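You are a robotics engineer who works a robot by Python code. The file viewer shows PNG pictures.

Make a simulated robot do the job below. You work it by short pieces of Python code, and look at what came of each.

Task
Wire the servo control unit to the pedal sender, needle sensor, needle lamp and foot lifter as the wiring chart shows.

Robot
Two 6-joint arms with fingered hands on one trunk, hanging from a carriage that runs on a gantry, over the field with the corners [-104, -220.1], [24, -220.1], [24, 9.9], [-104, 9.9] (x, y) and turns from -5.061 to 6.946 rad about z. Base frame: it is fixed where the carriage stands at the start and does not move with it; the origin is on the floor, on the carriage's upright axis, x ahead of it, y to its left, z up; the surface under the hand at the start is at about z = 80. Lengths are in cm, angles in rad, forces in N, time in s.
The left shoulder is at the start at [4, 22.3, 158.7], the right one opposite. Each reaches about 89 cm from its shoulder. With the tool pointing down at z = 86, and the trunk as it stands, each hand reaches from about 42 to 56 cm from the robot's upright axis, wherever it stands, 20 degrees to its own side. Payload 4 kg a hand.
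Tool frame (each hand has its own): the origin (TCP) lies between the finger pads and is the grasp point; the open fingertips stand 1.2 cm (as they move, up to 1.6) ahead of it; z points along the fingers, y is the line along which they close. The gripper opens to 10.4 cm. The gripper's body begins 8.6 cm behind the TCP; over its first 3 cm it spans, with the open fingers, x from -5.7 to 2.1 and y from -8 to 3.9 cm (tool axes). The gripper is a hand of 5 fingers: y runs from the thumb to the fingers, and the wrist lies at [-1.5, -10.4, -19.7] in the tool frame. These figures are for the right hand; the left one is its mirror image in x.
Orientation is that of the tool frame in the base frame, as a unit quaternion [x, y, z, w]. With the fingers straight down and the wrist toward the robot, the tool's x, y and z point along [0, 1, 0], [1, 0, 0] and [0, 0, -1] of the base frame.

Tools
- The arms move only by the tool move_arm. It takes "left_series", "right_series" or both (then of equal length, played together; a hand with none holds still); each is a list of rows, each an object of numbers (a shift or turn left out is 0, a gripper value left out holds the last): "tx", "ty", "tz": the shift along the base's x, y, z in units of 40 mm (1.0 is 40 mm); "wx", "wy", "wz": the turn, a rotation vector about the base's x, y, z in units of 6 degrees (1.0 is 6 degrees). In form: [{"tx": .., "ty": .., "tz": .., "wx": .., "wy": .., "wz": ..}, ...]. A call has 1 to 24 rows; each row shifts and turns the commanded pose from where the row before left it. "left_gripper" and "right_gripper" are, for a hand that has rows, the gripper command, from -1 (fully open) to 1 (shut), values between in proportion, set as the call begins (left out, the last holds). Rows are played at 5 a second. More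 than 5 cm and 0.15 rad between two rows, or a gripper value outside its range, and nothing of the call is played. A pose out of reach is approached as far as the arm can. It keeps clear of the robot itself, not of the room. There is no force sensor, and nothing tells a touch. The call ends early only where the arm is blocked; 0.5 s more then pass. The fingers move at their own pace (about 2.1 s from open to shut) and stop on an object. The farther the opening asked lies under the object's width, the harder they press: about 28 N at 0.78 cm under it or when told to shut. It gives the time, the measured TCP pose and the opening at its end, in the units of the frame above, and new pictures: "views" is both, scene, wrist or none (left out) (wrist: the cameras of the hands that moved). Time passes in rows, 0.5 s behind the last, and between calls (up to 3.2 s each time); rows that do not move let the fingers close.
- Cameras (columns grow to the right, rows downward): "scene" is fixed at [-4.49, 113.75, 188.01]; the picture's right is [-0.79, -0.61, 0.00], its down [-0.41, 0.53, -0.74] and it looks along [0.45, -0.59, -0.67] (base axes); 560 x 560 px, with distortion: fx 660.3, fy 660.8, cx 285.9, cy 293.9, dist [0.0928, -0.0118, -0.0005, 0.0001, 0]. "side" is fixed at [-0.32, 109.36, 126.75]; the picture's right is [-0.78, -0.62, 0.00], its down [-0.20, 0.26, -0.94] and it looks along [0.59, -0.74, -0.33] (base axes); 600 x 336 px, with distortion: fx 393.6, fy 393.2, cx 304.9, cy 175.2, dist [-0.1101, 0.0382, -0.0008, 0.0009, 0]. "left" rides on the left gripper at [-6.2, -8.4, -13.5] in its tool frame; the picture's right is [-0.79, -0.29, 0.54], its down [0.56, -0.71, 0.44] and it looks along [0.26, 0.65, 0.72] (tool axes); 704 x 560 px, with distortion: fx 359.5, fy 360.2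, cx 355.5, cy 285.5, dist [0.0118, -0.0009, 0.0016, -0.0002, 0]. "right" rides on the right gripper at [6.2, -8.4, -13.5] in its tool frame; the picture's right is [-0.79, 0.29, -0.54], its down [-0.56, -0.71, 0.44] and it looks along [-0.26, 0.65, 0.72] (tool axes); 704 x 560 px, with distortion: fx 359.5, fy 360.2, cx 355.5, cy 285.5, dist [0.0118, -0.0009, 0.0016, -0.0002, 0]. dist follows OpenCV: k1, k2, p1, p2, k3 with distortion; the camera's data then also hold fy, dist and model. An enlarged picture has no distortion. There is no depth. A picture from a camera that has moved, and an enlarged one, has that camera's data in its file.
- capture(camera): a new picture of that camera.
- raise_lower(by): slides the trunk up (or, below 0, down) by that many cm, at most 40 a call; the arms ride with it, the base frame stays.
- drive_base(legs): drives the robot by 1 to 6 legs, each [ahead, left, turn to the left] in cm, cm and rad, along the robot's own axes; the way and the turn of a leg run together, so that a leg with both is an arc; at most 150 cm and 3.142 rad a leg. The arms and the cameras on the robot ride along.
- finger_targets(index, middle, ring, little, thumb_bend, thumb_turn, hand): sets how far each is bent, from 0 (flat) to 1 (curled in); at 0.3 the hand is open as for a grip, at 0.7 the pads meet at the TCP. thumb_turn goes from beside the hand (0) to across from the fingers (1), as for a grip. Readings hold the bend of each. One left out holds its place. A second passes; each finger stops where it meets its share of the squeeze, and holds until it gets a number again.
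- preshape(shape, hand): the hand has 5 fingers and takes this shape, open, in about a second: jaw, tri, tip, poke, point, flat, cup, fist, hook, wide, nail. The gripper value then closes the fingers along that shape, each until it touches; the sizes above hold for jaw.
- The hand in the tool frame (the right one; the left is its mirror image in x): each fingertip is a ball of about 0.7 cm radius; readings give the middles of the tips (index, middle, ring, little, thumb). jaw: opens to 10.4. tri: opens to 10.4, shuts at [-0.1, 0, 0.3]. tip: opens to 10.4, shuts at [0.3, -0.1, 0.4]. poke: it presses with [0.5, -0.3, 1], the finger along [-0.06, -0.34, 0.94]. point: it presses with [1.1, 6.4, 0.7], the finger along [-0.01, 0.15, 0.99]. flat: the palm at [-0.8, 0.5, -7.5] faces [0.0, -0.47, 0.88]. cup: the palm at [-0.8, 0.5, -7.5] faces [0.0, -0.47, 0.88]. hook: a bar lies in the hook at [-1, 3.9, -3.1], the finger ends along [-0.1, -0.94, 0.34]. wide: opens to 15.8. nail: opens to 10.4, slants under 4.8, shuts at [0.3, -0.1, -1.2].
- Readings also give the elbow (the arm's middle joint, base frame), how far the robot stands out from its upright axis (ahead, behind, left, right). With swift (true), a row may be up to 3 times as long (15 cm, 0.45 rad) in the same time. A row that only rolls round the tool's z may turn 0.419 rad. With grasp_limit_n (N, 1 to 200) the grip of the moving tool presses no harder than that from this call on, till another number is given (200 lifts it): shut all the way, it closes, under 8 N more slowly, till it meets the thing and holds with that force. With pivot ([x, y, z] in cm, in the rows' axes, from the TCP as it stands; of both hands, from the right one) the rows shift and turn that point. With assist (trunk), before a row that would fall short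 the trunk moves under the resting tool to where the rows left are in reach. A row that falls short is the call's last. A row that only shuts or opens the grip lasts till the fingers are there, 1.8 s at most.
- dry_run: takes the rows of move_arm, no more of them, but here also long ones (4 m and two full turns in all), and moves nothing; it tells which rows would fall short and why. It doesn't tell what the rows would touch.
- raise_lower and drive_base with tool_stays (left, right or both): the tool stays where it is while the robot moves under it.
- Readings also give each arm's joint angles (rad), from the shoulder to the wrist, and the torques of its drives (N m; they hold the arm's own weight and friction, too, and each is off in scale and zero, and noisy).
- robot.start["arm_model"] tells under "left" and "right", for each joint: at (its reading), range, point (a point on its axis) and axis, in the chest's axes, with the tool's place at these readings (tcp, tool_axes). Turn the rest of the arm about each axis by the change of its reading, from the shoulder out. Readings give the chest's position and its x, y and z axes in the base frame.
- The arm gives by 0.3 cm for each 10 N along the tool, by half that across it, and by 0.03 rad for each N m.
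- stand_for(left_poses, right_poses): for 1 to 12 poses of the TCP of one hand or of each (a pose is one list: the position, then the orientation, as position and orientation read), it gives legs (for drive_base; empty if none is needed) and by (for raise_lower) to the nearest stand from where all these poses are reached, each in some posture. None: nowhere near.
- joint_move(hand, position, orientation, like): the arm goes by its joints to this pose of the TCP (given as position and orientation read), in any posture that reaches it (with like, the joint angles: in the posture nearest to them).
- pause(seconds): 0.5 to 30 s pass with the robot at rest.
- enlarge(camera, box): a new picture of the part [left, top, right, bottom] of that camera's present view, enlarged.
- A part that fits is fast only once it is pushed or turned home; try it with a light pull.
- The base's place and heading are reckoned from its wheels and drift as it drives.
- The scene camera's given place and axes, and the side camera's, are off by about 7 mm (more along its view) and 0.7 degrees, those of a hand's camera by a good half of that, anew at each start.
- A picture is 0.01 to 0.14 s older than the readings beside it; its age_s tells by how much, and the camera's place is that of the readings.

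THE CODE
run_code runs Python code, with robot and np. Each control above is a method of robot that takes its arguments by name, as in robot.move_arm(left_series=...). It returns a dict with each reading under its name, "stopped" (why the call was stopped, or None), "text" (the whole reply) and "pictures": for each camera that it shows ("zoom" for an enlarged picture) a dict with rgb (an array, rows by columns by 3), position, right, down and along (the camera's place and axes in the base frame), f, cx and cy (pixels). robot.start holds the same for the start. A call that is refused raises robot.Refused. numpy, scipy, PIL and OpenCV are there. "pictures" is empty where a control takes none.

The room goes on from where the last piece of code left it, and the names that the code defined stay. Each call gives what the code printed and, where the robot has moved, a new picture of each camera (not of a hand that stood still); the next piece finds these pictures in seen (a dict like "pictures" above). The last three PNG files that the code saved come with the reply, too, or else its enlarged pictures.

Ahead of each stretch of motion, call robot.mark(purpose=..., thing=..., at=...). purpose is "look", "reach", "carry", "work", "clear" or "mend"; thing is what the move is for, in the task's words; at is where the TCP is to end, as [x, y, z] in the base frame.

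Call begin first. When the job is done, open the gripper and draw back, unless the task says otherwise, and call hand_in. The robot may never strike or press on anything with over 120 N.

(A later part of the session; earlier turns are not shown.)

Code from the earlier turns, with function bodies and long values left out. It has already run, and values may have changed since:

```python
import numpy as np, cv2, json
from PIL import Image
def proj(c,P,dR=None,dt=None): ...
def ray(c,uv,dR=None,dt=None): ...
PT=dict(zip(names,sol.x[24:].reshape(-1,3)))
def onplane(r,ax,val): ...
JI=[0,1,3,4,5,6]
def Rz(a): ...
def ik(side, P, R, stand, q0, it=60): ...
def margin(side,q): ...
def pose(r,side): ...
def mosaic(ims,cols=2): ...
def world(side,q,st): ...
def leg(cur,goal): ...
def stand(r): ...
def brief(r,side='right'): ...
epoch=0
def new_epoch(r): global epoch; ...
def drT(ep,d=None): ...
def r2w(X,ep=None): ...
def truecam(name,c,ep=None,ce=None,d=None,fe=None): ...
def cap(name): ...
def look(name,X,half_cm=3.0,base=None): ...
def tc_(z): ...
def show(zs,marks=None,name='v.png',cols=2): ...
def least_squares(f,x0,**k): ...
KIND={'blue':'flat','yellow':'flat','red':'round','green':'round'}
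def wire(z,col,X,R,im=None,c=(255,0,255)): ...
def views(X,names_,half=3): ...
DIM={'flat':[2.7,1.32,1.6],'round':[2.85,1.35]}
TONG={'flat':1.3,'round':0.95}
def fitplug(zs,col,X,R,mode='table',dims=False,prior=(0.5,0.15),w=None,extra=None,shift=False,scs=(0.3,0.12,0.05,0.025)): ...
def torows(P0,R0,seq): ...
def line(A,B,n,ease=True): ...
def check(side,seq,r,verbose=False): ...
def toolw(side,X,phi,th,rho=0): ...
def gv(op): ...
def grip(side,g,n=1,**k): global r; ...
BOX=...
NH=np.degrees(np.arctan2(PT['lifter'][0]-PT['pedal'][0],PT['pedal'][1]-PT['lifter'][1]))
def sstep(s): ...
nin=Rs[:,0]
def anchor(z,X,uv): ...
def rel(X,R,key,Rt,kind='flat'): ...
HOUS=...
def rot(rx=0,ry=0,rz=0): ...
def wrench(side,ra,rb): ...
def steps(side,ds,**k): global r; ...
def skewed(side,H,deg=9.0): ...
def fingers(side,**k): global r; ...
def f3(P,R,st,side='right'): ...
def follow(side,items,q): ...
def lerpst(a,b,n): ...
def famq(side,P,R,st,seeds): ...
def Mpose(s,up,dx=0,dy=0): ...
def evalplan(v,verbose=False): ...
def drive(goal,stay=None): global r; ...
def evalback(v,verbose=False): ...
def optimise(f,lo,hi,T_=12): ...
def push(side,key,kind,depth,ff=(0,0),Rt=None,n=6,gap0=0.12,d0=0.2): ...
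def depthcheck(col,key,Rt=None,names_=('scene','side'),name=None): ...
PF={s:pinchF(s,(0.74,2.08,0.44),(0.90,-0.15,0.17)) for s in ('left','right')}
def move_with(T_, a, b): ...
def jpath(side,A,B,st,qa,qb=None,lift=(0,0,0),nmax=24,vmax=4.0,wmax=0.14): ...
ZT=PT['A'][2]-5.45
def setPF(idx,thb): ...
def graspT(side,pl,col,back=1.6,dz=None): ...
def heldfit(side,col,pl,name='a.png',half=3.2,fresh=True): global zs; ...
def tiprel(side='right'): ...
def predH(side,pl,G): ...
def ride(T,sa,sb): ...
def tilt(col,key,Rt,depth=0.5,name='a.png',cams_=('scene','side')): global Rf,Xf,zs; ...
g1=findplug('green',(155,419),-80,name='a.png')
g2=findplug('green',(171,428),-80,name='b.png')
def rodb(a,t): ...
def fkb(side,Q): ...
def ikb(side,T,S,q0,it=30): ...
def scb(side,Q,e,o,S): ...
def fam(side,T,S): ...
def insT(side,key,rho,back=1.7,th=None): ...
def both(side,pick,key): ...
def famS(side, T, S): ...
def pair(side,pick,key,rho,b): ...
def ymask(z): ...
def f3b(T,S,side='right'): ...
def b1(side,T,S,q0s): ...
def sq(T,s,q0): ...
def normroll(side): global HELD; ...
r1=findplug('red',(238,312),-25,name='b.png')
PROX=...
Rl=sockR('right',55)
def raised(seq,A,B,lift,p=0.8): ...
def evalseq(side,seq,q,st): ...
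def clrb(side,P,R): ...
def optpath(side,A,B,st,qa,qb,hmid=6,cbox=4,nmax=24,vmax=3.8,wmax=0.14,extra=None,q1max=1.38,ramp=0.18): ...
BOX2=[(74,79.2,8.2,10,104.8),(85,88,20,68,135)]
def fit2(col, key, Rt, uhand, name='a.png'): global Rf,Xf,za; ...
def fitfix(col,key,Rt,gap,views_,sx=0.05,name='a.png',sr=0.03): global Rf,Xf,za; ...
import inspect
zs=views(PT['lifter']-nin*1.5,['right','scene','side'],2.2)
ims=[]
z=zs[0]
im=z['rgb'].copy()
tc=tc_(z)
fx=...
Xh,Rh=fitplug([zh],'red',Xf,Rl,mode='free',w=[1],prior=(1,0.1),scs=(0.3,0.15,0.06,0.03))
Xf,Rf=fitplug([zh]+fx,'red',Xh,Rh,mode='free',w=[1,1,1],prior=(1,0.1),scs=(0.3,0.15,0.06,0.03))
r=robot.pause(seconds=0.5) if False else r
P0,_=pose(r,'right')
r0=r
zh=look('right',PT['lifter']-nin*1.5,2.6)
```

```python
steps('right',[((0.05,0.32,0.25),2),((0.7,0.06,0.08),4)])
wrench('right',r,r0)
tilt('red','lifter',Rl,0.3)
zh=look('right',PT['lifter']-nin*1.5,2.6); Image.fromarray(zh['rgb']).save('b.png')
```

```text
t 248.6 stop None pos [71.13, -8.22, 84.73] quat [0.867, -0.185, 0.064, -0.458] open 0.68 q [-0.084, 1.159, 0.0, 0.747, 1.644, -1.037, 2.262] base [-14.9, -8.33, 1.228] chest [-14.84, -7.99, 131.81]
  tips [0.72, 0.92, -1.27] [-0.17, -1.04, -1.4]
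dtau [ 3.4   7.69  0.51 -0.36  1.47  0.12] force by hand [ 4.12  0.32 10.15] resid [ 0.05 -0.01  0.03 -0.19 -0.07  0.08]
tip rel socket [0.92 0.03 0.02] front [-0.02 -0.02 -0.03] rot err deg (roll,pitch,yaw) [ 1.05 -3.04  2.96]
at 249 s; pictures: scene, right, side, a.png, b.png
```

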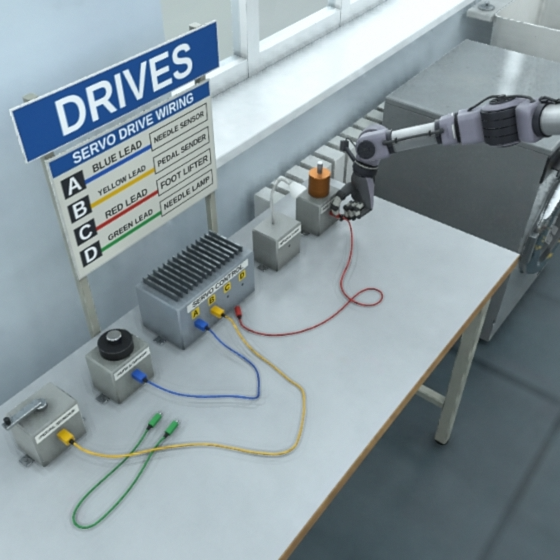

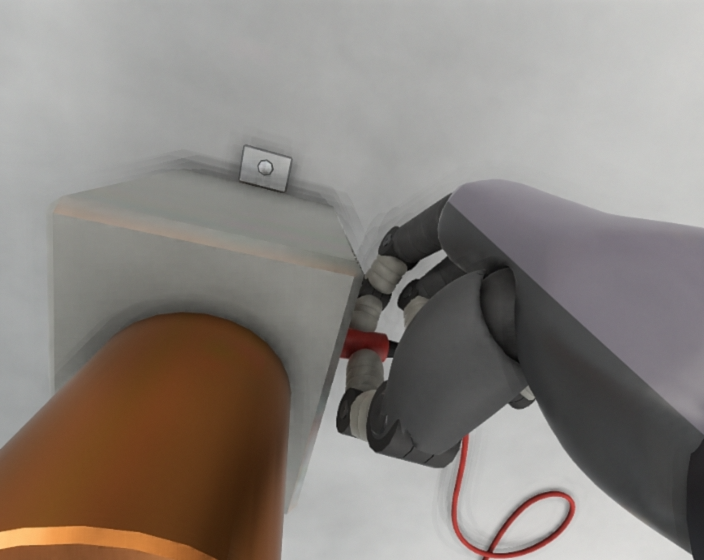

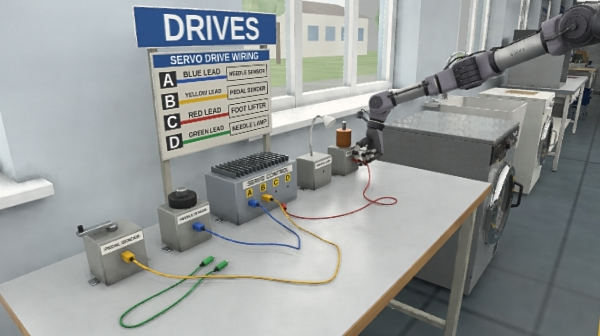

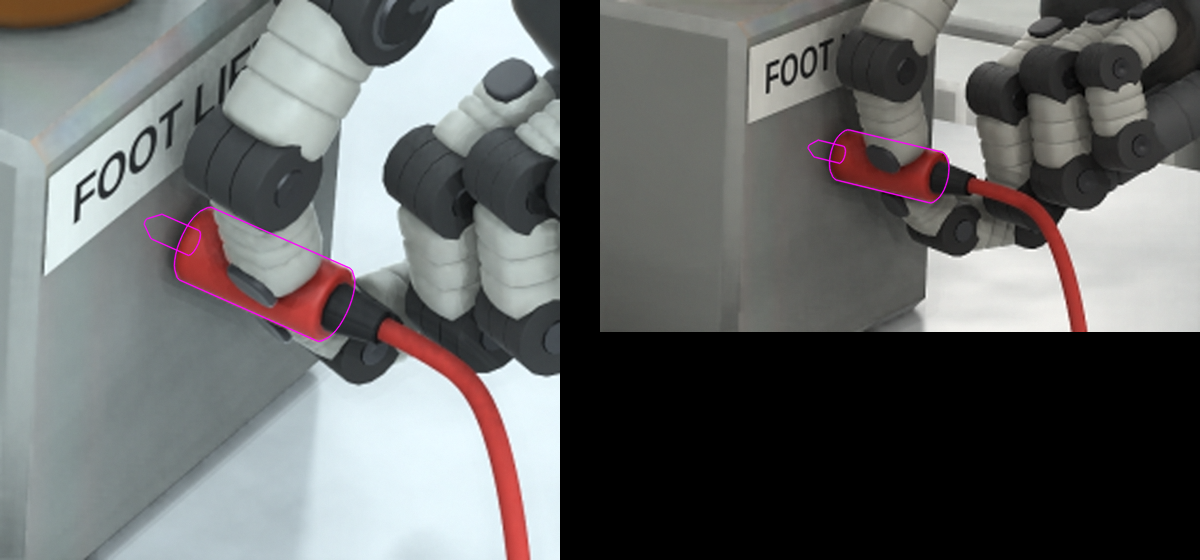

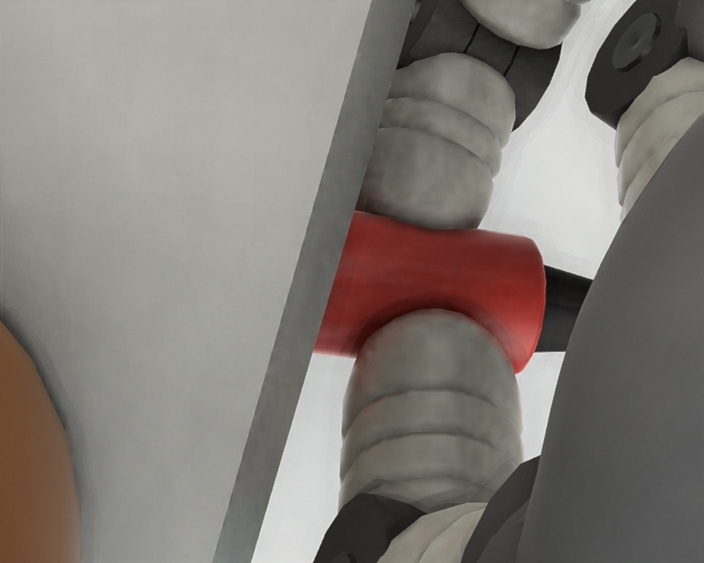

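```python
steps('right',[((0.2,0.04,0.05),2),((0,0,0),1),((-0.85,-0.06,-0.1),4)])
wrench('right',r,r0)
tilt('red','lifter',Rl,0.1)
```

```text
t 250.2 stop None pos [71.07, -8.12, 84.96] quat [0.867, -0.182, 0.066, -0.459] open 0.59 q [-0.176, 1.189, 0.0, 0.822, 1.702, -0.99, 2.302] base [-14.89, -8.33, 1.228] chest [-14.59, -8.25, 132.02]
  tips [0.7, 0.89, -1.16] [0.22, -1.21, -1.36]
dtau [ 1.85  2.47  1.08  0.35 -0.25 -0.07] force by hand [-3.02  1.06  6.71] resid [ 0.17 -0.04 -0.13 -0.07 -0.17  0.08]
tip rel socket [ 1.    0.01 -0.03] front [0.05 0.   0.02] rot err deg (roll,pitch,yaw) [-1.93  3.13  0.65]
at 250 s; pictures: scene, right, side, a.png
```

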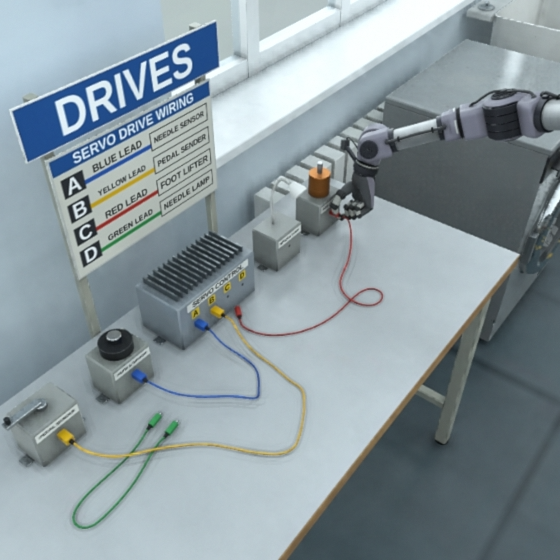

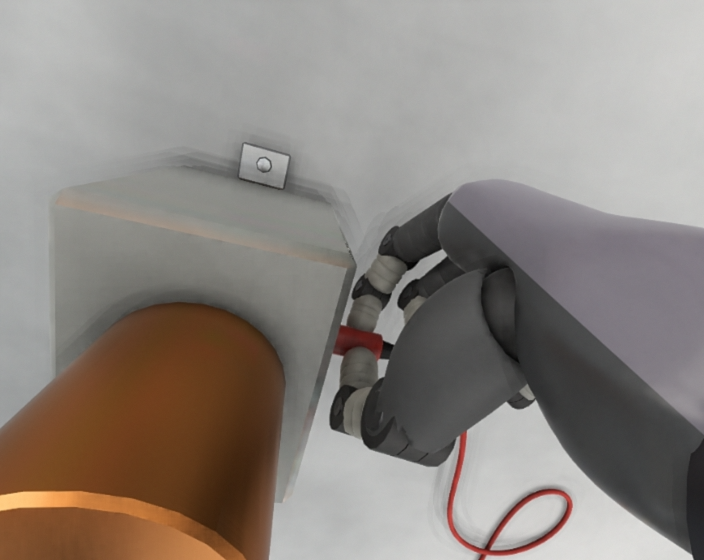

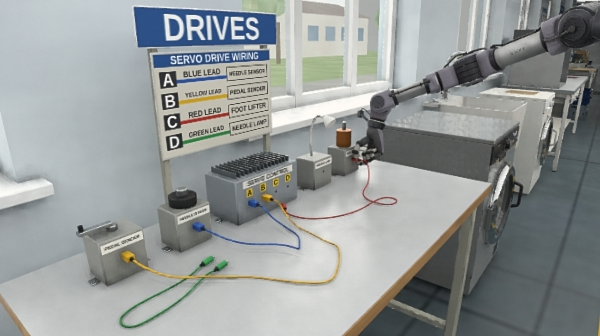

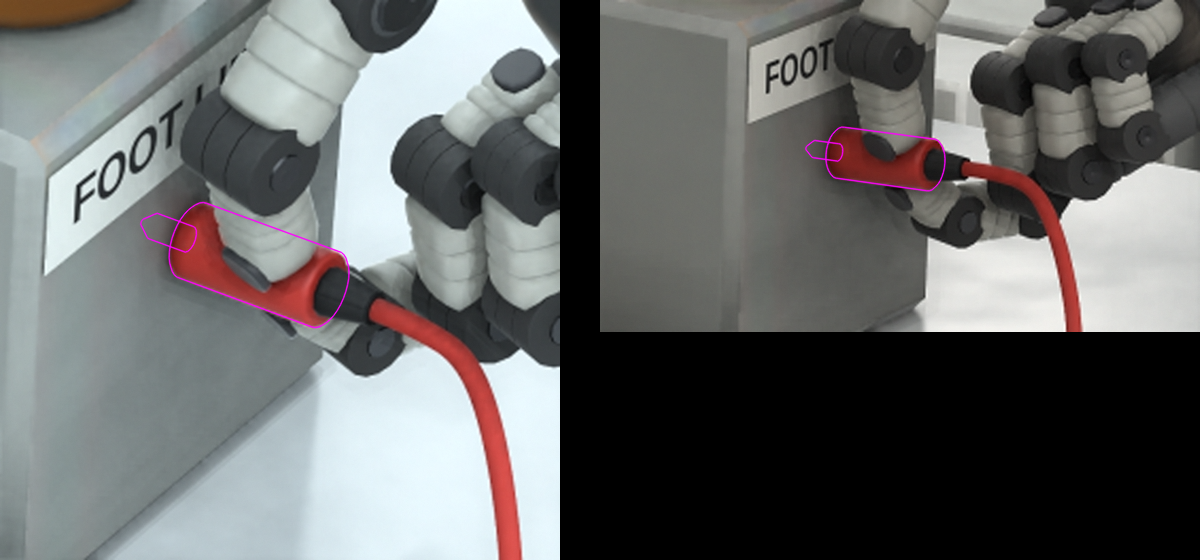

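```python
print(BOX,BOX2,HOUS,DIM,TONG)
zz=views(np.array([68,33,82.]),['scene','side'],9); show(zz,[PT['C'],PT['D'],r1[0]],'a.png')
print({k:v for k,v in r.items() if k not in('text','pictures')})
```

```text
[(73.05, 86, 22.8, 47.4, 92.7), (75.2, 85, 23.5, 47, 93.9), (72.9, 82, 56.5, 65.9, 89.7), (73.6, 80.3, 57.9, 64.6, 94.2), (72.8, 82, 74.4, 84, 89.7), (75, 79, 78, 88, 92.5), (73.2, 82, 4.4, 13.7, 89.7), (73.3, 82, -13.7, -4.3, 89.7), (74.6, 80.3, -11.9, -6.2, 96.3), (76.7, 78.2, -9.8, -8.3, 99)] [(74, 79.2, 8.2, 10, 104.8), (85, 88, 20, 68, 135)] [[  7.64  -8.02 -13.47]
 [  8.01  -8.93 -14.47]
 [  8.4   -9.91 -15.55]
 [  6.47  -9.51 -12.54]
 [  6.83 -10.42 -13.55]
 [  7.22 -11.4  -14.63]
 [  5.98  -7.42 -14.6 ]
 [  6.35  -8.33 -15.61]
 [  6.74  -9.3  -16.69]
 [  4.81  -8.91 -13.68]
 [  5.17  -9.82 -14.69]
 [  5.56 -10.79 -15.77]] {'flat': [2.75, 1.35, 1.65], 'round': [2.85, 1.35]} {'flat': 1.3, 'round': 0.95}
{'stopped': None, 't': 250.2, 'left_position': [-36.38, 31.21, 83.82], 'left_orientation': [0.172, 0.985, 0.0, 0.001], 'left_opening': 10.38, 'left_shape': 'jaw', 'left_bend': [0.3, 0.3, 0.3, 0.3, 0.3, 0.98], 'left_fingertips': [[-1.12, 5.76, 0.29], [1.02, 5.94, 0.35], [3.11, 5.9, -0.02], [5.49, 5.49, -1.82], [0.01, -5.9, 0.16]], 'left_joint angles': [-0.649, 0.435, 0.0, 2.262, 0.141, -0.948, 0.337], 'left_joint torques': [-0.2, 5.21, -0.08, 7.4, -0.98, 0.62, -0.13], 'left_elbow': [-53.47, -7.41, 105.5], 'right_position': [71.07, -8.12, 84.96], 'right_orientation': [0.867, -0.182, 0.066, -0.459], 'right_opening': 0.59, 'right_shape': 'nail', 'right_bend': [0.74, 1.0, 1.0, 1.0, 0.5, 1.0], 'right_fingertips': [[0.7, 0.89, -1.16], [-1.01, -0.33, -5.88], [-2.67, -0.36, -6.6], [-4.31, -0.67, -6.95], [0.22, -1.21, -1.36]], 'right_joint angles': [-0.176, 1.189, 0.0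, 0.822, 1.702, -0.99, 2.302], 'right_joint torques': [5.14, 33.97, -1.48, 1.14, -0.22, -0.07, -0.12], 'right_elbow': [37.91, -22.17, 118.7], "right joints allow a turn about the tool's z of": [0.0, -0.698], 'trunk travel left (down, up)': [-49.2, 30.8], 'robot x, y, heading': [-14.89, -8.33, 1.228], 'stands out': [37.2, 19.6, 43.8, 89.1], 'chest position': [-14.59, -8.25, 132.02], 'chest axes': [[0.3393, 0.9407, 0.0], [-0.9407, 0.3393, -0.0003], [-0.0002, 0.0001, 1.0]]}
at 250 s; pictures: a.png
```

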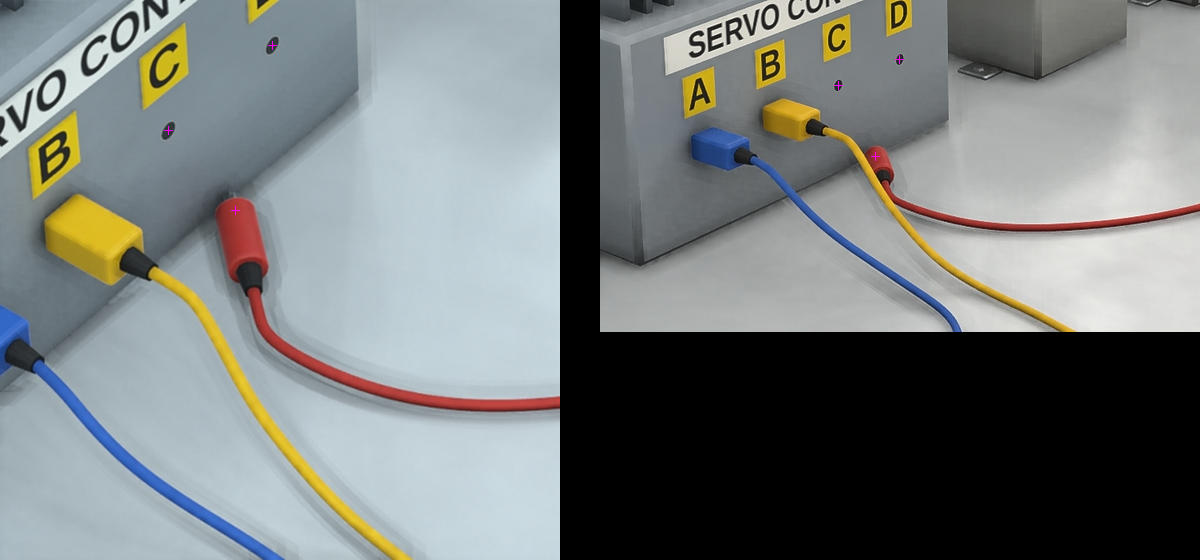

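```python
setPF((0.72,1.2,-1.28),(0,-1.3,-1.3))
# yellow cord near B, on the plane y=const
z=zz[0]; tc=tc_(z); YC=[]
for uv in [(155,272),(190,297),(215,335),(245,392),(290,450),(350,512),(400,555)]:
    o=ray(tc,uv); YC.append(onplane(o,1,37.6))
print(np.array(YC).round(1)); print(proj(tc_(zz[1]),np.array(YC)).round(0)+[600,0])
YC=np.array(YC); YC=np.concatenate([np.linspace(a,b,5,endpoint=False) for a,b in zip(YC,YC[1:])]); YC[:,2]=np.maximum(YC[:,2],80.1)
def prox(opn):
    p=np.r_[PROX,np.c_[HOUS,np.full(len(HOUS),0.1)]].copy()
    for i,d in((0,1.3),(18,1.1),(7,0.9),(19,0.6),(1,-1),(20,-0.9),(12,-0.7),(21,-0.5)): p[i,1]+=d*opn
    return p
def parts(side,T,opn=0):
    p=prox(opn); p[:,0]*=(1 if side=='right' else -1); return r2w(T[0]+p[:,:3]@T[1].T),p[:,3]
def dbox(X,lo,hi):
    q=np.maximum(np.array(lo)-X,X-np.array(hi)); return np.linalg.norm(np.maximum(q,0),axis=1)+np.minimum(q.max(1),0)
PLUGGED=['A','B','lifter']
def clr2(side,T,opn=0,keys=None,cord=None):
    X,rad=parts(side,T,opn); out={}
    d=X[:,2]-ZT-rad; d[:2]=9; out['table']=(d.min().round(2),int(d.argmin()))
    d=np.min([dbox(X,[b[0],b[2],0],[b[1],b[3],b[4]]) for b in BOX+BOX2]+[np.linalg.norm(X-[71.5,9.2,102.3],axis=1)-3.2],0)-rad; out['box']=(d.min().round(2),int(d.argmin()))
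    for k in keys or []:
        d=np.minimum(dbox(X,PT[k]+[-2.85,-.83,-.68],PT[k]+[0,.83,.68]),dbox(X,PT[k]+[-4.2,-.4,-.4],PT[k]+[0,.4,.4]))-rad; out[k]=(d.min().round(2),int(d.argmin()))
    if cord is not None:
        d=np.linalg.norm(X[:,None]-cord,axis=2).min(1)-rad-0.2; out['cord']=(d.min().round(2),int(d.argmin()))
    return {k:(float(a),b) for k,(a,b) in out.items()}
for th in (20,10):
  for phi in (-44,-35,-25,-15,-5):
    G=r1[0]-2.2*r1[1][:,0]+[0,0,0.22]
    T=toolw('left',G,phi,th); worst={}
    for h in np.arange(0,9,0.5):
        c=clr2('left',(T[0]+np.array([-0.35*h,-0.35*h,h]),T[1]),0.6,['B'],YC)
        for k in c: worst[k]=min(worst.get(k,(99,0)),c[k])
    print(th,phi,clr2('left',T,0.6,['B'],YC),'| on the way',worst['B'],worst['cord'])
```

```text
[[69.  37.6 85.4]
 [67.6 37.6 85.2]
 [66.7 37.6 84.1]
 [65.5 37.6 82.2]
 [63.8 37.6 80.7]
 [61.4 37.6 79.5]
 [59.4 37.6 78.8]]
[[827. 129.]
 [847. 140.]
 [861. 164.]
 [878. 201.]
 [904. 237.]
 [940. 272.]
 [970. 294.]]
20 -44 {'table': (0.1, 20), 'box': (-0.59, 18), 'B': (0.14, 6), 'cord': (-0.33, 10)} | on the way (0.14, 6) (-0.33, 10)
20 -35 {'table': (0.1, 20), 'box': (-0.06, 18), 'B': (0.1, 6), 'cord': (0.48, 8)} | on the way (-0.06, 19) (0.43, 8)
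20 -25 {'table': (0.1, 20), 'box': (0.56, 18), 'B': (0.15, 6), 'cord': (1.11, 8)} | on the way (-0.19, 19) (1.11, 8)
20 -15 {'table': (0.1, 20), 'box': (1.18, 0), 'B': (0.25, 19), 'cord': (1.11, 6)} | on the way (-0.14, 19) (0.77, 19)
20 -5 {'table': (0.1, 20), 'box': (0.88, 25), 'B': (0.49, 19), 'cord': (1.19, 19)} | on the way (0.36, 19) (0.77, 19)
10 -44 {'table': (-0.02, 20), 'box': (-0.84, 19), 'B': (0.47, 19), 'cord': (0.24, 10)} | on the way (0.4, 19) (0.05, 8)
10 -35 {'table': (-0.02, 20), 'box': (-0.2, 19), 'B': (0.25, 19), 'cord': (0.39, 8)} | on the way (0.12, 19) (0.39, 8)
10 -25 {'table': (-0.02, 20), 'box': (0.46, 7), 'B': (0.12, 19), 'cord': (1.16, 8)} | on the way (-0.08, 19) (1.16, 8)
10 -15 {'table': (-0.02, 20), 'box': (-0.12, 16), 'B': (0.08, 19), 'cord': (1.56, 4)} | on the way (-0.14, 19) (1.1, 19)
10 -5 {'table': (-0.02, 20), 'box': (-0.33, 25), 'B': (0.13, 19), 'cord': (1.19, 19)} | on the way (-0.01, 19) (0.81, 19)
at 250 s; pictures: none, as the robot has not moved
```

```python
TH=20
for key,keys in (('C',['B']),('D',['C'])):
    for rho in (-20,-10,0,10,20):
        T=insT('left',key,rho,2.2); print(key,rho,clr2('left',T,0,keys,YC),'open',clr2('left',T,0.5,keys)[keys[0]])
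for rho in (-30,0,10,30,40,50,60,70,80):
    T=insT('left','lamp',rho,2.2); print('lamp',rho,clr2('left',T,0))
S=np.array([(x,y,h,z) for x in np.arange(-12,16.1,2) for y in (9,) for h in np.arange(-1.0,0.61,0.1) for z in (116,120,124,128,132,136)])
q0s=[[0.1,0.6,0,1.4,a,-0.8,b] for a,b in((-2,0),(0,0),(2,0),(0,1.5),(0,-1.5))]
Ts={'r1':toolw('left',r1[0]-2.25*r1[1][:,0]+[0,0,.22],-32,TH),'C':insT('left','C',-5,2.2),'g1':toolw('left',g1[0]-2.2*g1[1][:,0]+[0,0,.22],-79,TH),'g2':toolw('left',g2[0]-2.2*g2[1][:,0]+[0,0,.22],-80,TH),'D':insT('left','D',3,2.2),'lamp':insT('left','lamp',55,2.2)}
res={k:b1('left',T,S,q0s) for k,T in Ts.items()}
for ks in (['r1','C'],['r1','C','g1','D'],['r1','C','g2','D'],['r1','C','g1','D','lamp']):
    s=np.min([res[k][0] for k in ks],0); print(ks)
    for z in (120,124,128,132):
        m=S[:,3]==z; i=np.where(m)[0][s[m].argmax()]; print('  ',S[i],s[i].round(2),[res[k][0][i].round(2) for k in Ts])
```

```text
C -20 {'table': (3.46, 20), 'box': (0.8, 20), 'B': (1.09, 18), 'cord': (1.81, 2)} open (0.74, 18)
C -10 {'table': (4.05, 20), 'box': (0.8, 20), 'B': (0.69, 18), 'cord': (1.3, 2)} open (0.21, 18)
C 0 {'table': (4.67, 20), 'box': (0.8, 20), 'B': (0.49, 18), 'cord': (0.9, 2)} open (-0.03, 18)
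C 10 {'table': (4.54, 2), 'box': (0.8, 20), 'B': (0.12, 7), 'cord': (0.71, 2)} open (-0.2, 7)
C 20 {'table': (3.96, 2), 'box': (0.8, 20), 'B': (-0.12, 7), 'cord': (0.27, 19)} open (-0.37, 7)
D -20 {'table': (3.45, 20), 'box': (-1.16, 15), 'C': (1.08, 18), 'cord': (6.6, 2)} open (0.73, 18)
D -10 {'table': (4.05, 20), 'box': (-1.02, 15), 'C': (0.68, 18), 'cord': (6.24, 2)} open (0.2, 18)
D 0 {'table': (4.67, 20), 'box': (0.77, 20), 'C': (0.48, 18), 'cord': (5.88, 19)} open (-0.04, 18)
D 10 {'table': (4.54, 2), 'box': (0.77, 20), 'C': (0.1, 7), 'cord': (5.2, 19)} open (-0.23, 7)
D 20 {'table': (3.95, 2), 'box': (0.77, 20), 'C': (-0.13, 7), 'cord': (4.68, 19)} open (-0.39, 7)
lamp -30 {'table': (2.89, 20), 'box': (-0.7, 27)}
lamp 0 {'table': (4.67, 20), 'box': (0.86, 20)}
lamp 10 {'table': (4.55, 2), 'box': (0.56, 28)}
lamp 30 {'table': (3.39, 2), 'box': (-1.61, 15)}
lamp 40 {'table': (2.85, 2), 'box': (-1.15, 15)}
lamp 50 {'table': (2.37, 2), 'box': (0.54, 15)}
lamp 60 {'table': (1.95, 2), 'box': (0.87, 20)}
lamp 70 {'table': (1.6, 2), 'box': (0.88, 20)}
lamp 80 {'table': (1.06, 19), 'box': (0.54, 23)}
['r1', 'C']
   [-12.    9.   -0.7 120. ] 0.35 [np.float64(0.37), np.float64(0.35), np.float64(-1.0), np.float64(0.24), np.float64(0.33), np.float64(0.44)]
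   [-12.    9.   -0.8 124. ] 0.39 [np.float64(0.72), np.float64(0.39), np.float64(-1.0), np.float64(-1.0), np.float64(0.36), np.float64(0.5)]
   [-12.   9.  -1. 128.] 0.44 [np.float64(0.67), np.float64(0.44), np.float64(-1.0), np.float64(-1.0), np.float64(0.41), np.float64(0.37)]
   [ -4.    9.   -0.6 132. ] 0.45 [np.float64(0.7), np.float64(0.45), np.float64(-1.0), np.float64(0.33), np.float64(0.43), np.float64(0.55)]
['r1', 'C', 'g1', 'D']
   [  0.    9.   -0.1 120. ] 0.2 [np.float64(0.22), np.float64(0.25), np.float64(0.55), np.float64(0.59), np.float64(0.2), np.float64(0.17)]
   [ -2.    9.   -0.3 124. ] 0.37 [np.float64(0.37), np.float64(0.37), np.float64(0.5), np.float64(0.57), np.float64(0.38), np.float64(0.39)]
   [  0.    9.   -0.3 128. ] 0.4 [np.float64(0.52), np.float64(0.4), np.float64(0.46), np.float64(0.5), np.float64(0.4), np.float64(0.38)]
   [  2.    9.   -0.4 132. ] 0.4 [np.float64(0.61), np.float64(0.43), np.float64(0.43), np.float64(0.27), np.float64(0.4), np.float64(0.48)]
['r1', 'C', 'g2', 'D']
   [-10.    9.   -0.6 120. ] 0.24 [np.float64(0.24), np.float64(0.36), np.float64(-1.0), np.float64(0.33), np.float64(0.33), np.float64(0.41)]
   [ -2.    9.   -0.3 124. ] 0.37 [np.float64(0.37), np.float64(0.37), np.float64(0.5), np.float64(0.57), np.float64(0.38), np.float64(0.39)]
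   [  0.    9.   -0.3 128. ] 0.4 [np.float64(0.52), np.float64(0.4), np.float64(0.46), np.float64(0.5), np.float64(0.4), np.float64(0.38)]
   [  2.    9.   -0.3 132. ] 0.39 [np.float64(0.51), np.float64(0.39), np.float64(0.37), np.float64(0.45), np.float64(0.39), np.float64(0.37)]
['r1', 'C', 'g1', 'D', 'lamp']
   [ -2.    9.   -0.2 120. ] 0.18 [np.float64(0.18), np.float64(0.28), np.float64(0.54), np.float64(0.78), np.float64(0.29), np.float64(0.28)]
   [ -2.    9.   -0.3 124. ] 0.37 [np.float64(0.37), np.float64(0.37), np.float64(0.5), np.float64(0.57), np.float64(0.38), np.float64(0.39)]
   [  0.    9.   -0.3 128. ] 0.38 [np.float64(0.52), np.float64(0.4), np.float64(0.46), np.float64(0.5), np.float64(0.4), np.float64(0.38)]
   [  2.    9.   -0.4 132. ] 0.4 [np.float64(0.61), np.float64(0.43), np.float64(0.43), np.float64(0.27), np.float64(0.4), np.float64(0.48)]
at 250 s; pictures: none, as the robot has not moved
```

```python
S2=(2.,9.,-0.35,132.); st=stand(r); qr=np.array(r['right_joint angles']); ql=np.array(r['left_joint angles'])
for rho in (-15,-10,-5,0,5):
    T=insT('left','lamp',rho,2.2); X,rad=parts('left',T); d=np.linalg.norm(X-[71.5,9.2,102.3],axis=1)-3.2-rad
    d2=np.min([dbox(X,[b[0],b[2],0],[b[1],b[3],b[4]]) for b in BOX[7:]+BOX2],0)-rad
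    print(rho,d.min().round(1),d.argmin(),d2.min().round(1),d2.argmin(),b1('left',T,np.array([S2]),q0s)[0])
for k,T in Ts.items(): print(k,b1('left',T,np.array([S2]),q0s))
CAMP=np.array([6.2,-8.4,-13.5]); CAMR=np.array([[-0.79,0.29,-0.54],[-0.56,-0.71,0.44],[-0.26,0.65,0.72]])
def campx(P,R,X): q=CAMR@(R.T@(X-P)-CAMP); return q[:2]/max(q[2],1)*360+[355,285]
def f(x):
    q=qr.copy(); q[JI]=x; P,R,o=world('right',q,S2); P1,R1,o1=world('right',q,st); d,b=clrb('right',P[None],R[None])
    u=campx(P,R,np.array([73,18,85.]))
    return np.r_[0.06*(P1-pose(r,'right')[0]),1.0*(x-qr[JI]),max(0,13-d[0]),max(0,P[1]+22)*0.5,20*max(0,0.3-margin('right',q)),20*max(0,q[5]+0.5),20*max(0,q[1]-1.25),0.02*np.maximum(0,np.abs(u-[220,200])-[110,100]),max(0,100-o[3,2])]
sol=least_squares(f,[-0.3,0.7,1.7,1,-0.9,1.5]); qp=qr.copy(); qp[JI]=sol.x
Pp,Rp_,op=world('right',qp,S2); print(qp,'final',Pp,'now',world('right',qp,st)[0],campx(Pp,Rp_,PT['lamp']),campx(Pp,Rp_,PT['C']),Rp_, op[3])
```

```text
-15 5.4 13 2.3 0 [-1.]
-10 4.8 13 2.3 0 [-1.]
-5 3.8 14 2.3 0 [-1.]
0 2.8 14 2.3 0 [-1.]
5 1.8 14 2.3 0 [-1.]
r1 (array([0.56]), array([[ 0.38,  0.16,  0.  ,  1.07, -0.46, -1.19,  1.83]]))
C (array([0.47]), array([[ 0.59,  0.09,  0.  ,  0.83, -0.64, -1.54,  2.32]]))
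g1 (array([0.43]), array([[ 0.14,  0.92,  0.  ,  0.78,  1.28, -0.64,  0.11]]))
g2 (array([0.36]), array([[-0.18,  1.01,  0.  ,  1.06,  1.32, -0.51,  0.33]]))
D (array([0.44]), array([[ 0.62,  0.04,  0.  ,  0.87, -0.55, -1.57,  2.32]]))
lamp (array([0.43]), array([[ 0.6 ,  0.02,  0.  ,  1.09,  0.29, -1.46,  2.37]]))
[-0.24  1.25  0.    0.95  2.57 -1.71  1.18] final [ 11.99 -53.33  99.09] now [47.67  2.19 99.11] [212.95 313.47] [251.7  344.13] [[ 0.76  0.13  0.63]
 [-0.64  0.26  0.72]
 [-0.07 -0.96  0.28]] [-12.74 -44.08 120.63]
at 250 s; pictures: none, as the robot has not moved
```

```python
S=np.array([(x,9,h,z) for x in np.arange(-6,12.1,1) for h in np.arange(-0.9,0.01,0.05) for z in (128,132,135)])
Ts['lamp0']=insT('left','lamp',-3,2.2); Ts['D']=insT('left','D',0,2.2); Ts['C']=insT('left','C',-10,2.2)
res={k:b1('left',T,S,q0s) for k,T in Ts.items()}
for ks in (['r1','C','g2','D'],['r1','C','g2','D','lamp0'],['lamp0']):
    s=np.min([res[k][0] for k in ks],0); print(ks)
    for z in (128,132,135):
        m=S[:,3]==z; i=np.where(m)[0][s[m].argmax()]; print('  ',S[i],s[i].round(2),[float(res[k][0][i].round(2)) for k in Ts])
def f(x):
    q=qr.copy(); q[JI]=x; P,R,o=world('right',q,S2); P1,R1,o1=world('right',q,st); d,b=clrb('right',P[None],R[None])
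    return np.r_[0.03*(P1-pose(r,'right')[0]),1.5*(x-qr[JI]),max(0,17-d[0]),max(0,np.hypot(P[0]-2,P[1]-9)-60)*0.5,20*max(0,0.4-margin('right',q)),20*max(0,q[5]+0.5),20*max(0,q[1]-1.2),max(0,104-o[3,2])]
sol=least_squares(f,[-0.3,0.7,1.7,1,-0.9,1.5]); qp=qr.copy(); qp[JI]=sol.x
Pp,Rp_,op=world('right',qp,S2); print(qp,'final',Pp,'now',world('right',qp,st)[0],Rp_, op[3])
Image.fromarray(cap('left')['rgb']).save('a.png')
```

```text
['r1', 'C', 'g2', 'D']
   [  0.     9.    -0.35 128.  ] 0.39 [0.56, 0.41, 0.51, 0.4, 0.39, 0.44, -1.0]
   [  3.    9.   -0.3 132. ] 0.37 [0.5, 0.38, 0.46, 0.42, 0.37, 0.36, -1.0]
   [  5.    9.   -0.3 135. ] 0.36 [0.49, 0.39, 0.41, 0.37, 0.36, 0.35, -1.0]
['r1', 'C', 'g2', 'D', 'lamp0']
   [ -2.    9.   -0.6 128. ] 0.14 [0.59, 0.29, 0.32, 0.15, 0.25, 0.44, 0.14]
   [  0.     9.    -0.65 132.  ] 0.19 [0.71, 0.31, 0.2, 0.19, 0.28, 0.4, 0.25]
   [  2.     9.    -0.65 135.  ] 0.22 [0.77, 0.35, -1.0, 0.22, 0.32, 0.4, 0.26]
['lamp0']
   [ -3.    9.   -0.7 128. ] 0.29 [0.64, 0.25, 0.18, -1.0, 0.21, 0.35, 0.29]
   [ -3.    9.   -0.8 132. ] 0.32 [0.76, 0.31, -1.0, -0.02, 0.28, 0.3, 0.32]
   [ -2.     9.    -0.85 135.  ] 0.34 [0.68, 0.35, -1.0, -1.0, 0.33, 0.27, 0.34]
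[ 0.01  1.2   0.    1.51  2.12 -1.61  2.25] final [ 25.26 -46.62 101.06] now [ 40.86  15.41 101.08] [[ 0.57 -0.46  0.69]
 [-0.63  0.29  0.72]
 [-0.53 -0.84 -0.13]] [ -9.98 -44.55 119.64]
at 250 s; pictures: a.png
```

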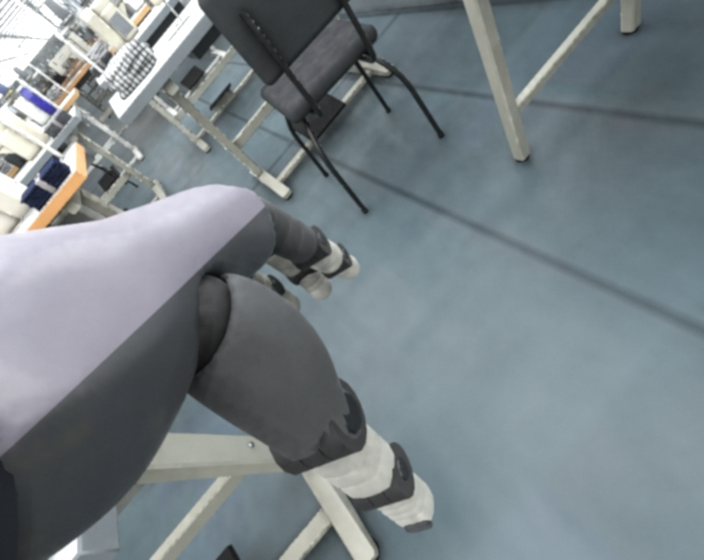

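```python
cs,cd=cap('scene'),cap('side')
a=cv2.resize(cs['rgb'][20:300,360:560],None,fx=3,fy=3,interpolation=cv2.INTER_CUBIC); b=cv2.resize(cd['rgb'][60:260,360:560],None,fx=4,fy=4,interpolation=cv2.INTER_CUBIC)
Image.fromarray(mosaic([a,b],2)).save('a.png'); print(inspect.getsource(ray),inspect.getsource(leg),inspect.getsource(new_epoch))
```

```text
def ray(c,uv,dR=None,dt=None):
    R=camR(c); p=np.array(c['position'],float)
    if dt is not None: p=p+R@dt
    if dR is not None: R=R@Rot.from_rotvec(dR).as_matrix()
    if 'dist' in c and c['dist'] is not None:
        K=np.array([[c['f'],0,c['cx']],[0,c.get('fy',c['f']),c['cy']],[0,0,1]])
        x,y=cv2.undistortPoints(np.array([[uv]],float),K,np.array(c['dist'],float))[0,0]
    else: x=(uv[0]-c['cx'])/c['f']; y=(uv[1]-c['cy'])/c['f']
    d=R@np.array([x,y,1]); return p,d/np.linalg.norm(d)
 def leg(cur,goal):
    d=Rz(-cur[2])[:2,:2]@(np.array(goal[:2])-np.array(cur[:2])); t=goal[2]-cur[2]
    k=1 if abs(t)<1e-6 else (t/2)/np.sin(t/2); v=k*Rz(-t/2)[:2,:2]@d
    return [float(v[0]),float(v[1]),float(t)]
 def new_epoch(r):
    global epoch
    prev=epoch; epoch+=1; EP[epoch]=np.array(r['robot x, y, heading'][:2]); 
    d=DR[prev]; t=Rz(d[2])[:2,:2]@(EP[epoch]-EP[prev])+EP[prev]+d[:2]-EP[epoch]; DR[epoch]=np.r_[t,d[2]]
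at 250 s; pictures: a.png
```

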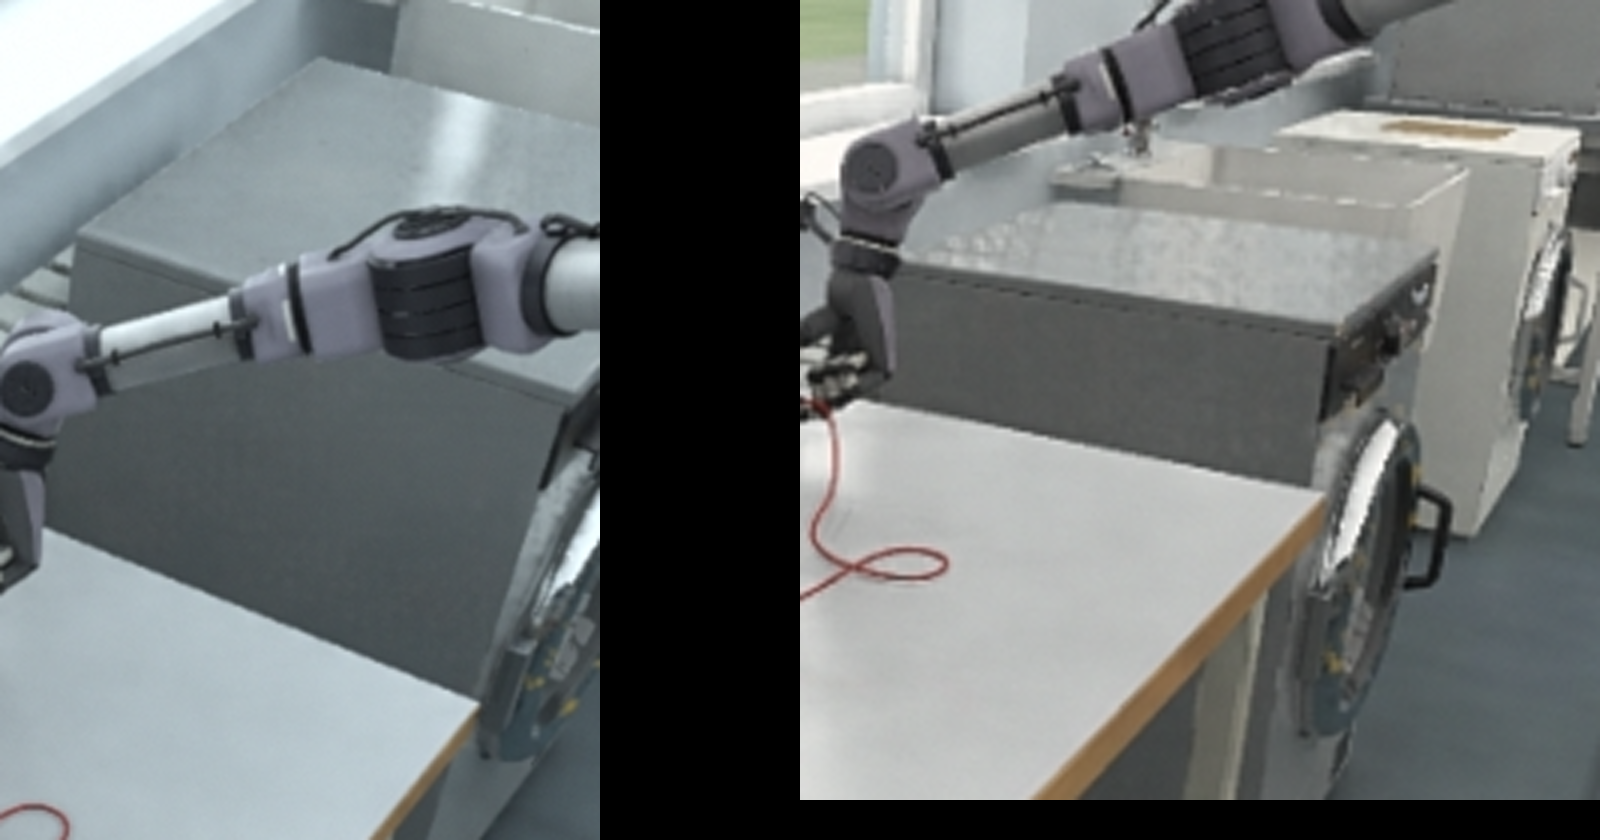

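```python
def tri2(ra,rb):
    A=np.zeros((3,3)); b=np.zeros(3)
    for p,d in (ra,rb): M=np.eye(3)-np.outer(d,d); A+=M; b+=M@p
    return np.linalg.solve(A,b)
print('washer corner',tri2(ray(truecam('scene',cs),(360+572/3,20+392/3)),ray(truecam('side',cd),(360+(1335-800)/4,60+328/4))))
S2=(2.5,9.,-0.33,132.)
# right hand: open, slide out along the fingers, draw back
A=pose(r,'right'); out=-A[1][:,2]; F=PF['right'][1]; print('out dir',out, 'plug frame z',Rl[:,2])
B1=(A[0]+Rl[:,2]*2.2-nin*0.5,A[1])
def f(x):
    q=qr.copy(); q[JI]=x; P,R,o=world('right',q,S2); P1,R1,o1=world('right',q,st); d,b=clrb('right',P[None],R[None])
    return np.r_[0.03*(P1-pose(r,'right')[0]),2*(x-qr[JI]),max(0,20-d[0]),max(0,np.hypot(P[0]-2,P[1]-9)-57)*0.5,20*max(0,0.4-margin('right',q)),20*max(0,q[5]+0.5),20*max(0,q[1]-1.2),max(0,104-o[3,2])]
sol=least_squares(f,[-0.3,0.7,1.7,1,-0.9,1.5]); qp=qr.copy(); qp[JI]=sol.x
Bp=world('right',qp,st)[:2]; print(qp,Bp[0],world('right',qp,S2)[0])
q1,e=ik('right',*B1,st,qr)
seqR=line(A,B1,4)+optpath('right',B1,Bp,st,q1,qp,hmid=8,cbox=5,nmax=20,ramp=0.25)
check('right',seqR,r)
Xp=PT['lifter']; 
for T in seqR[:10]: print(T[0],clr2('right',T,0.6,['lifter']))
AL=pose(r,'left'); ql2=np.array([-0.35,0.35,0,2.2,0.0,-1.15,0.7]); BL=world('left',ql2,st)[:2]; print(BL[0],world('left',ql2,S2)[0],BL[1])
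```

```text
washer corner [ 39.56 -76.23  84.04]
out dir [-0.28 -0.77  0.57] plug frame z [ 0.   -0.82  0.57]
[ 0.02  1.2   0.    1.66  2.19 -1.51  2.22] [ 35.87  18.74 104.71] [ 30.14 -41.11 104.69]
rows 16 table [4.4, 5.1, 5.9, 6.9, 7.9, 8.8, 9.6, 10.6, 11.7, 12.8, 14.0, 15.4, 16.8, 18.1, 19.2, 19.9] 
boxes [2.5, 4.0, 4.1, 3.9, 4.9, 6.3, 7.6, 5.9, 5.0, 5.0, 5.8, 7.8, 10.4, 12.1, 13.2, 14.0] elbow z 119.7
check: margin 0.5 max dq 0.08 lowest elbow/wrist 105.1 end q [ 0.02  1.2   0.    1.66  2.19 -1.51  2.22]
[70.97 -8.48 85.21] {'table': (2.54, 18), 'box': (0.96, 20), 'lifter': (-0.0, 0)}
[70.83 -9.02 85.59] {'table': (2.92, 18), 'box': (1.11, 20), 'lifter': (0.51, 0)}
[70.68 -9.57 85.97] {'table': (3.3, 18), 'box': (1.29, 20), 'lifter': (1.05, 0)}
[70.58 -9.93 86.22] {'table': (3.55, 18), 'box': (1.44, 20), 'lifter': (1.41, 0)}
[69.53 -8.77 86.6 ] {'table': (3.96, 18), 'box': (2.42, 20), 'lifter': (0.67, 0)}
[67.91 -7.22 87.18] {'table': (4.6, 18), 'box': (3.95, 20), 'lifter': (0.66, 0)}
[65.73 -5.43 87.95] {'table': (5.43, 18), 'box': (4.06, 25), 'lifter': (3.05, 0)}
[63.03 -3.45 88.87] {'table': (6.41, 18), 'box': (3.87, 22), 'lifter': (5.75, 7)}
[60.12 -1.41 89.84] {'table': (7.4, 18), 'box': (4.95, 23), 'lifter': (8.78, 19)}
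[57.27  0.71 90.81] {'table': (8.31, 18), 'box': (6.31, 22), 'lifter': (11.2, 6)}
[-34.91  40.87  88.97] [51.35 29.95 88.95] [[-0.99 -0.07  0.13]
 [-0.06  0.99  0.1 ]
 [-0.14  0.09 -0.99]]
at 250 s; pictures: none, as the robot has not moved
```

```python
LC=np.array([[73.1,-9.05,85.37],[69,-9.05,85.37],[67.6,-9,85.1],[66.5,-8.8,84],[65.3,-8.3,82.2],[63.5,-7.5,80.5]]); LC=np.concatenate([np.linspace(a,b,4) for a,b in zip(LC,LC[1:])])
def avoid(side,pts,c,opn=0.6,ramp=0.15,both=False):
    p=prox(opn); p[:,0]*=(1 if side=='right' else -1)
    def ex(ss,P,R):
        X=r2w(P[:,None]+np.einsum('nij,kj->nki',R,p[:,:3])); d=(np.linalg.norm(X[:,:,None]-pts,axis=3).min(2)-p[:,3]-0.5).min(1)
        return 3*np.maximum(0,np.minimum(c,d[0]+c*ss/ramp)-d) if not both else 3*np.maximum(0,np.minimum(np.minimum(c,d[0]+c*ss/ramp),d[-1]+c*(1-ss)/ramp)-d)
    return ex
B1=(A[0]+Rl[:,2]*2.8-nin*0.8,A[1]); q1,e=ik('right',*B1,st,qr)
seqR=line(A,B1,4)+optpath('right',B1,Bp,st,q1,qp,hmid=10,cbox=4,nmax=20,ramp=0.25,extra=avoid('right',LC,3))
check('right',seqR,r)
for T in seqR[:10]: print(T[0],clr2('right',T,0.6,['lifter'],LC))
G=toolw('left',r1[0]-2.25*r1[1][:,0]+[0,0,.22],-32,TH); qg=b1('left',G,np.array([S2]),q0s)[1][0]
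Hh=(G[0]+[-5,-3,9],G[1]); qh,e=ik('left',*Hh,S2,qg); print(qg,qh)
qm=ql+0.45*(qh-ql); Pm,Rm,_=world('left',qm,S2); Pm[2]=99; qm,e=ik('left',Pm,Rm,S2,qm); print(Pm,qm,e,margin('left',qm),world('left',qm,st)[0])
```

```text
rows 16 table [5.5, 7.2, 8.9, 10.3, 11.4, 12.4, 13.2, 14.0, 14.8, 15.6, 16.4, 17.2, 18.0, 18.8, 19.5, 19.9] 
boxes [3.0, 4.7, 6.4, 6.8, 5.2, 5.7, 7.8, 6.9, 5.0, 4.1, 5.3, 7.8, 10.6, 11.9, 13.2, 14.0] elbow z 119.7
check: margin 0.41 max dq 0.15 lowest elbow/wrist 105.2 end q [ 0.02  1.2   0.    1.66  2.19 -1.51  2.22]
[70.91 -8.58 85.28] {'table': (2.6, 18), 'box': (1.02, 20), 'lifter': (0.08, 0), 'cord': (0.45, 3)}
[70.68 -9.27 85.76] {'table': (3.09, 18), 'box': (1.26, 20), 'lifter': (0.75, 0), 'cord': (1.29, 3)}
[70.44 -9.96 86.25] {'table': (3.57, 18), 'box': (1.58, 20), 'lifter': (1.45, 0), 'cord': (2.09, 0)}
[ 70.28 -10.42  86.57] {'table': (3.89, 18), 'box': (1.83, 20), 'lifter': (1.92, 0), 'cord': (2.58, 0)}
[ 69.27 -10.88  87.71] {'table': (5.06, 18), 'box': (3.08, 20), 'lifter': (2.71, 0), 'cord': (3.31, 0)}
[ 67.67 -10.79  89.45] {'table': (6.72, 18), 'box': (4.8, 21), 'lifter': (3.9, 0), 'cord': (4.22, 0)}
[65.59 -9.79 91.28] {'table': (8.39, 18), 'box': (6.4, 21), 'lifter': (5.35, 0), 'cord': (5.3, 0)}
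[63.13 -7.98 92.86] {'table': (9.0, 0), 'box': (6.81, 25), 'lifter': (7.07, 18), 'cord': (6.51, 18)}
[60.48 -5.57 94.1 ] {'table': (9.0, 0), 'box': (5.17, 22), 'lifter': (9.26, 7), 'cord': (8.54, 7)}
[57.95 -2.93 95.11] {'table': (9.0, 0), 'box': (5.71, 22), 'lifter': (11.23, 6), 'cord': (10.47, 19)}
[ 0.38  0.14  0.    1.07 -0.48 -1.19  1.83] [ 0.27  0.07  0.    1.54 -0.51 -1.52  1.68]
[53.25 32.9  99.  ] [-0.1   0.48  0.    2.34  0.06 -1.74  0.99] 0.0023349774291939384 0.17302722272827786 [-37.84  42.8   99.02]
at 250 s; pictures: none, as the robot has not moved
```

```python
qm=np.array([-0.02,0.35,0,2.05,-0.1,-1.45,1.0]); print(world('left',qm,S2)[0],world('left',qm,st)[0],margin('left',qm))
BL=world('left',qm,st)[:2]; assert BL[0][2]>92
n=len(seqR); ss=sstep(np.arange(1,n+1)/n); qa,_=ik('left',*AL,st,ql)
seqL=[world('left',qa+(qm-qa)*s,st)[:2] for s in ss]
assert check('left',seqL,r)>0.2 and check('right',seqR,r)>0.2
print([round(float(T[0][2]),1) for T in seqL])
robot.mark(purpose='clear',thing='red plug in the foot lifter',at=Bp[0].round(1).tolist())
grip('right',gv(2.7))
def go2(seqL,seqR,**k):
    global r
    a=torows(*pose(r,'left'),seqL); b=torows(*pose(r,'right'),seqR)
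    sw=any(np.linalg.norm([x['tx'],x['ty'],x['tz']])*4>4.95 or np.radians(np.linalg.norm([x['wx'],x['wy'],x['wz']])*6)>0.149 for x in a+b)
    if sw: k['swift']=True
    r=robot.move_arm(left_series=a,right_series=b,**k)
    if r['stopped']: print('STOPPED',r['text'][:400])
    brief(r,'left'); brief(r,'right')
go2(seqL,seqR)
depthcheck('red','lifter',Rl,name='a.png')
```

```text
[60.02 32.39 94.13] [-37.25  49.56  94.15] 0.46327000000000007
check: margin 0.25 max dq 0.05 lowest elbow/wrist 99.6 end q [-0.02  0.35  0.    2.05 -0.1  -1.45  1.  ]
check: margin 0.41 max dq 0.15 lowest elbow/wrist 105.2 end q [ 0.02  1.2   0.    1.66  2.19 -1.51  2.22]
[83.9, 84.0, 84.1, 84.3, 84.7, 85.1, 85.6, 86.1, 86.8, 87.6, 88.4, 89.2, 90.1, 91.0, 91.8, 92.6, 93.2, 93.7, 94.0, 94.1]
t 251.9 stop None pos [70.92, -8.17, 84.97] quat [0.867, -0.182, 0.066, -0.46] open 2.77 q [-0.185, 1.192, 0.0, 0.829, 1.709, -0.986, 2.306] base [-14.91, -8.33, 1.228] chest [-14.63, -8.24, 132.03]
  tips [0.78, 2.04, -1.2] [0.13, -2.19, -1.3] [0.71, 0.93, 0.95, 0.96, 0.5, 1.0]
t 256.4 stop None pos [-37.33, 49.52, 94.06] quat [-0.241, 0.965, 0.05, 0.09] open 10.38 q [-0.026, 0.36, 0.0, 2.056, -0.093, -1.454, 1.005] base [-14.91, -8.33, 1.228] chest [-14.63, -8.23, 132.03]
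t 256.4 stop None pos [35.72, 18.83, 104.65] quat [0.696, 0.154, -0.435, -0.55] open 2.72 q [0.023, 1.197, 0.0, 1.667, 2.18, -1.515, 2.231] base [-14.91, -8.33, 1.228] chest [-14.63, -8.23, 132.03]
red lifter front rel socket (fixed cameras) [0.04 0.01 0.02]
at 256 s; pictures: scene, right, left, side, a.png
```

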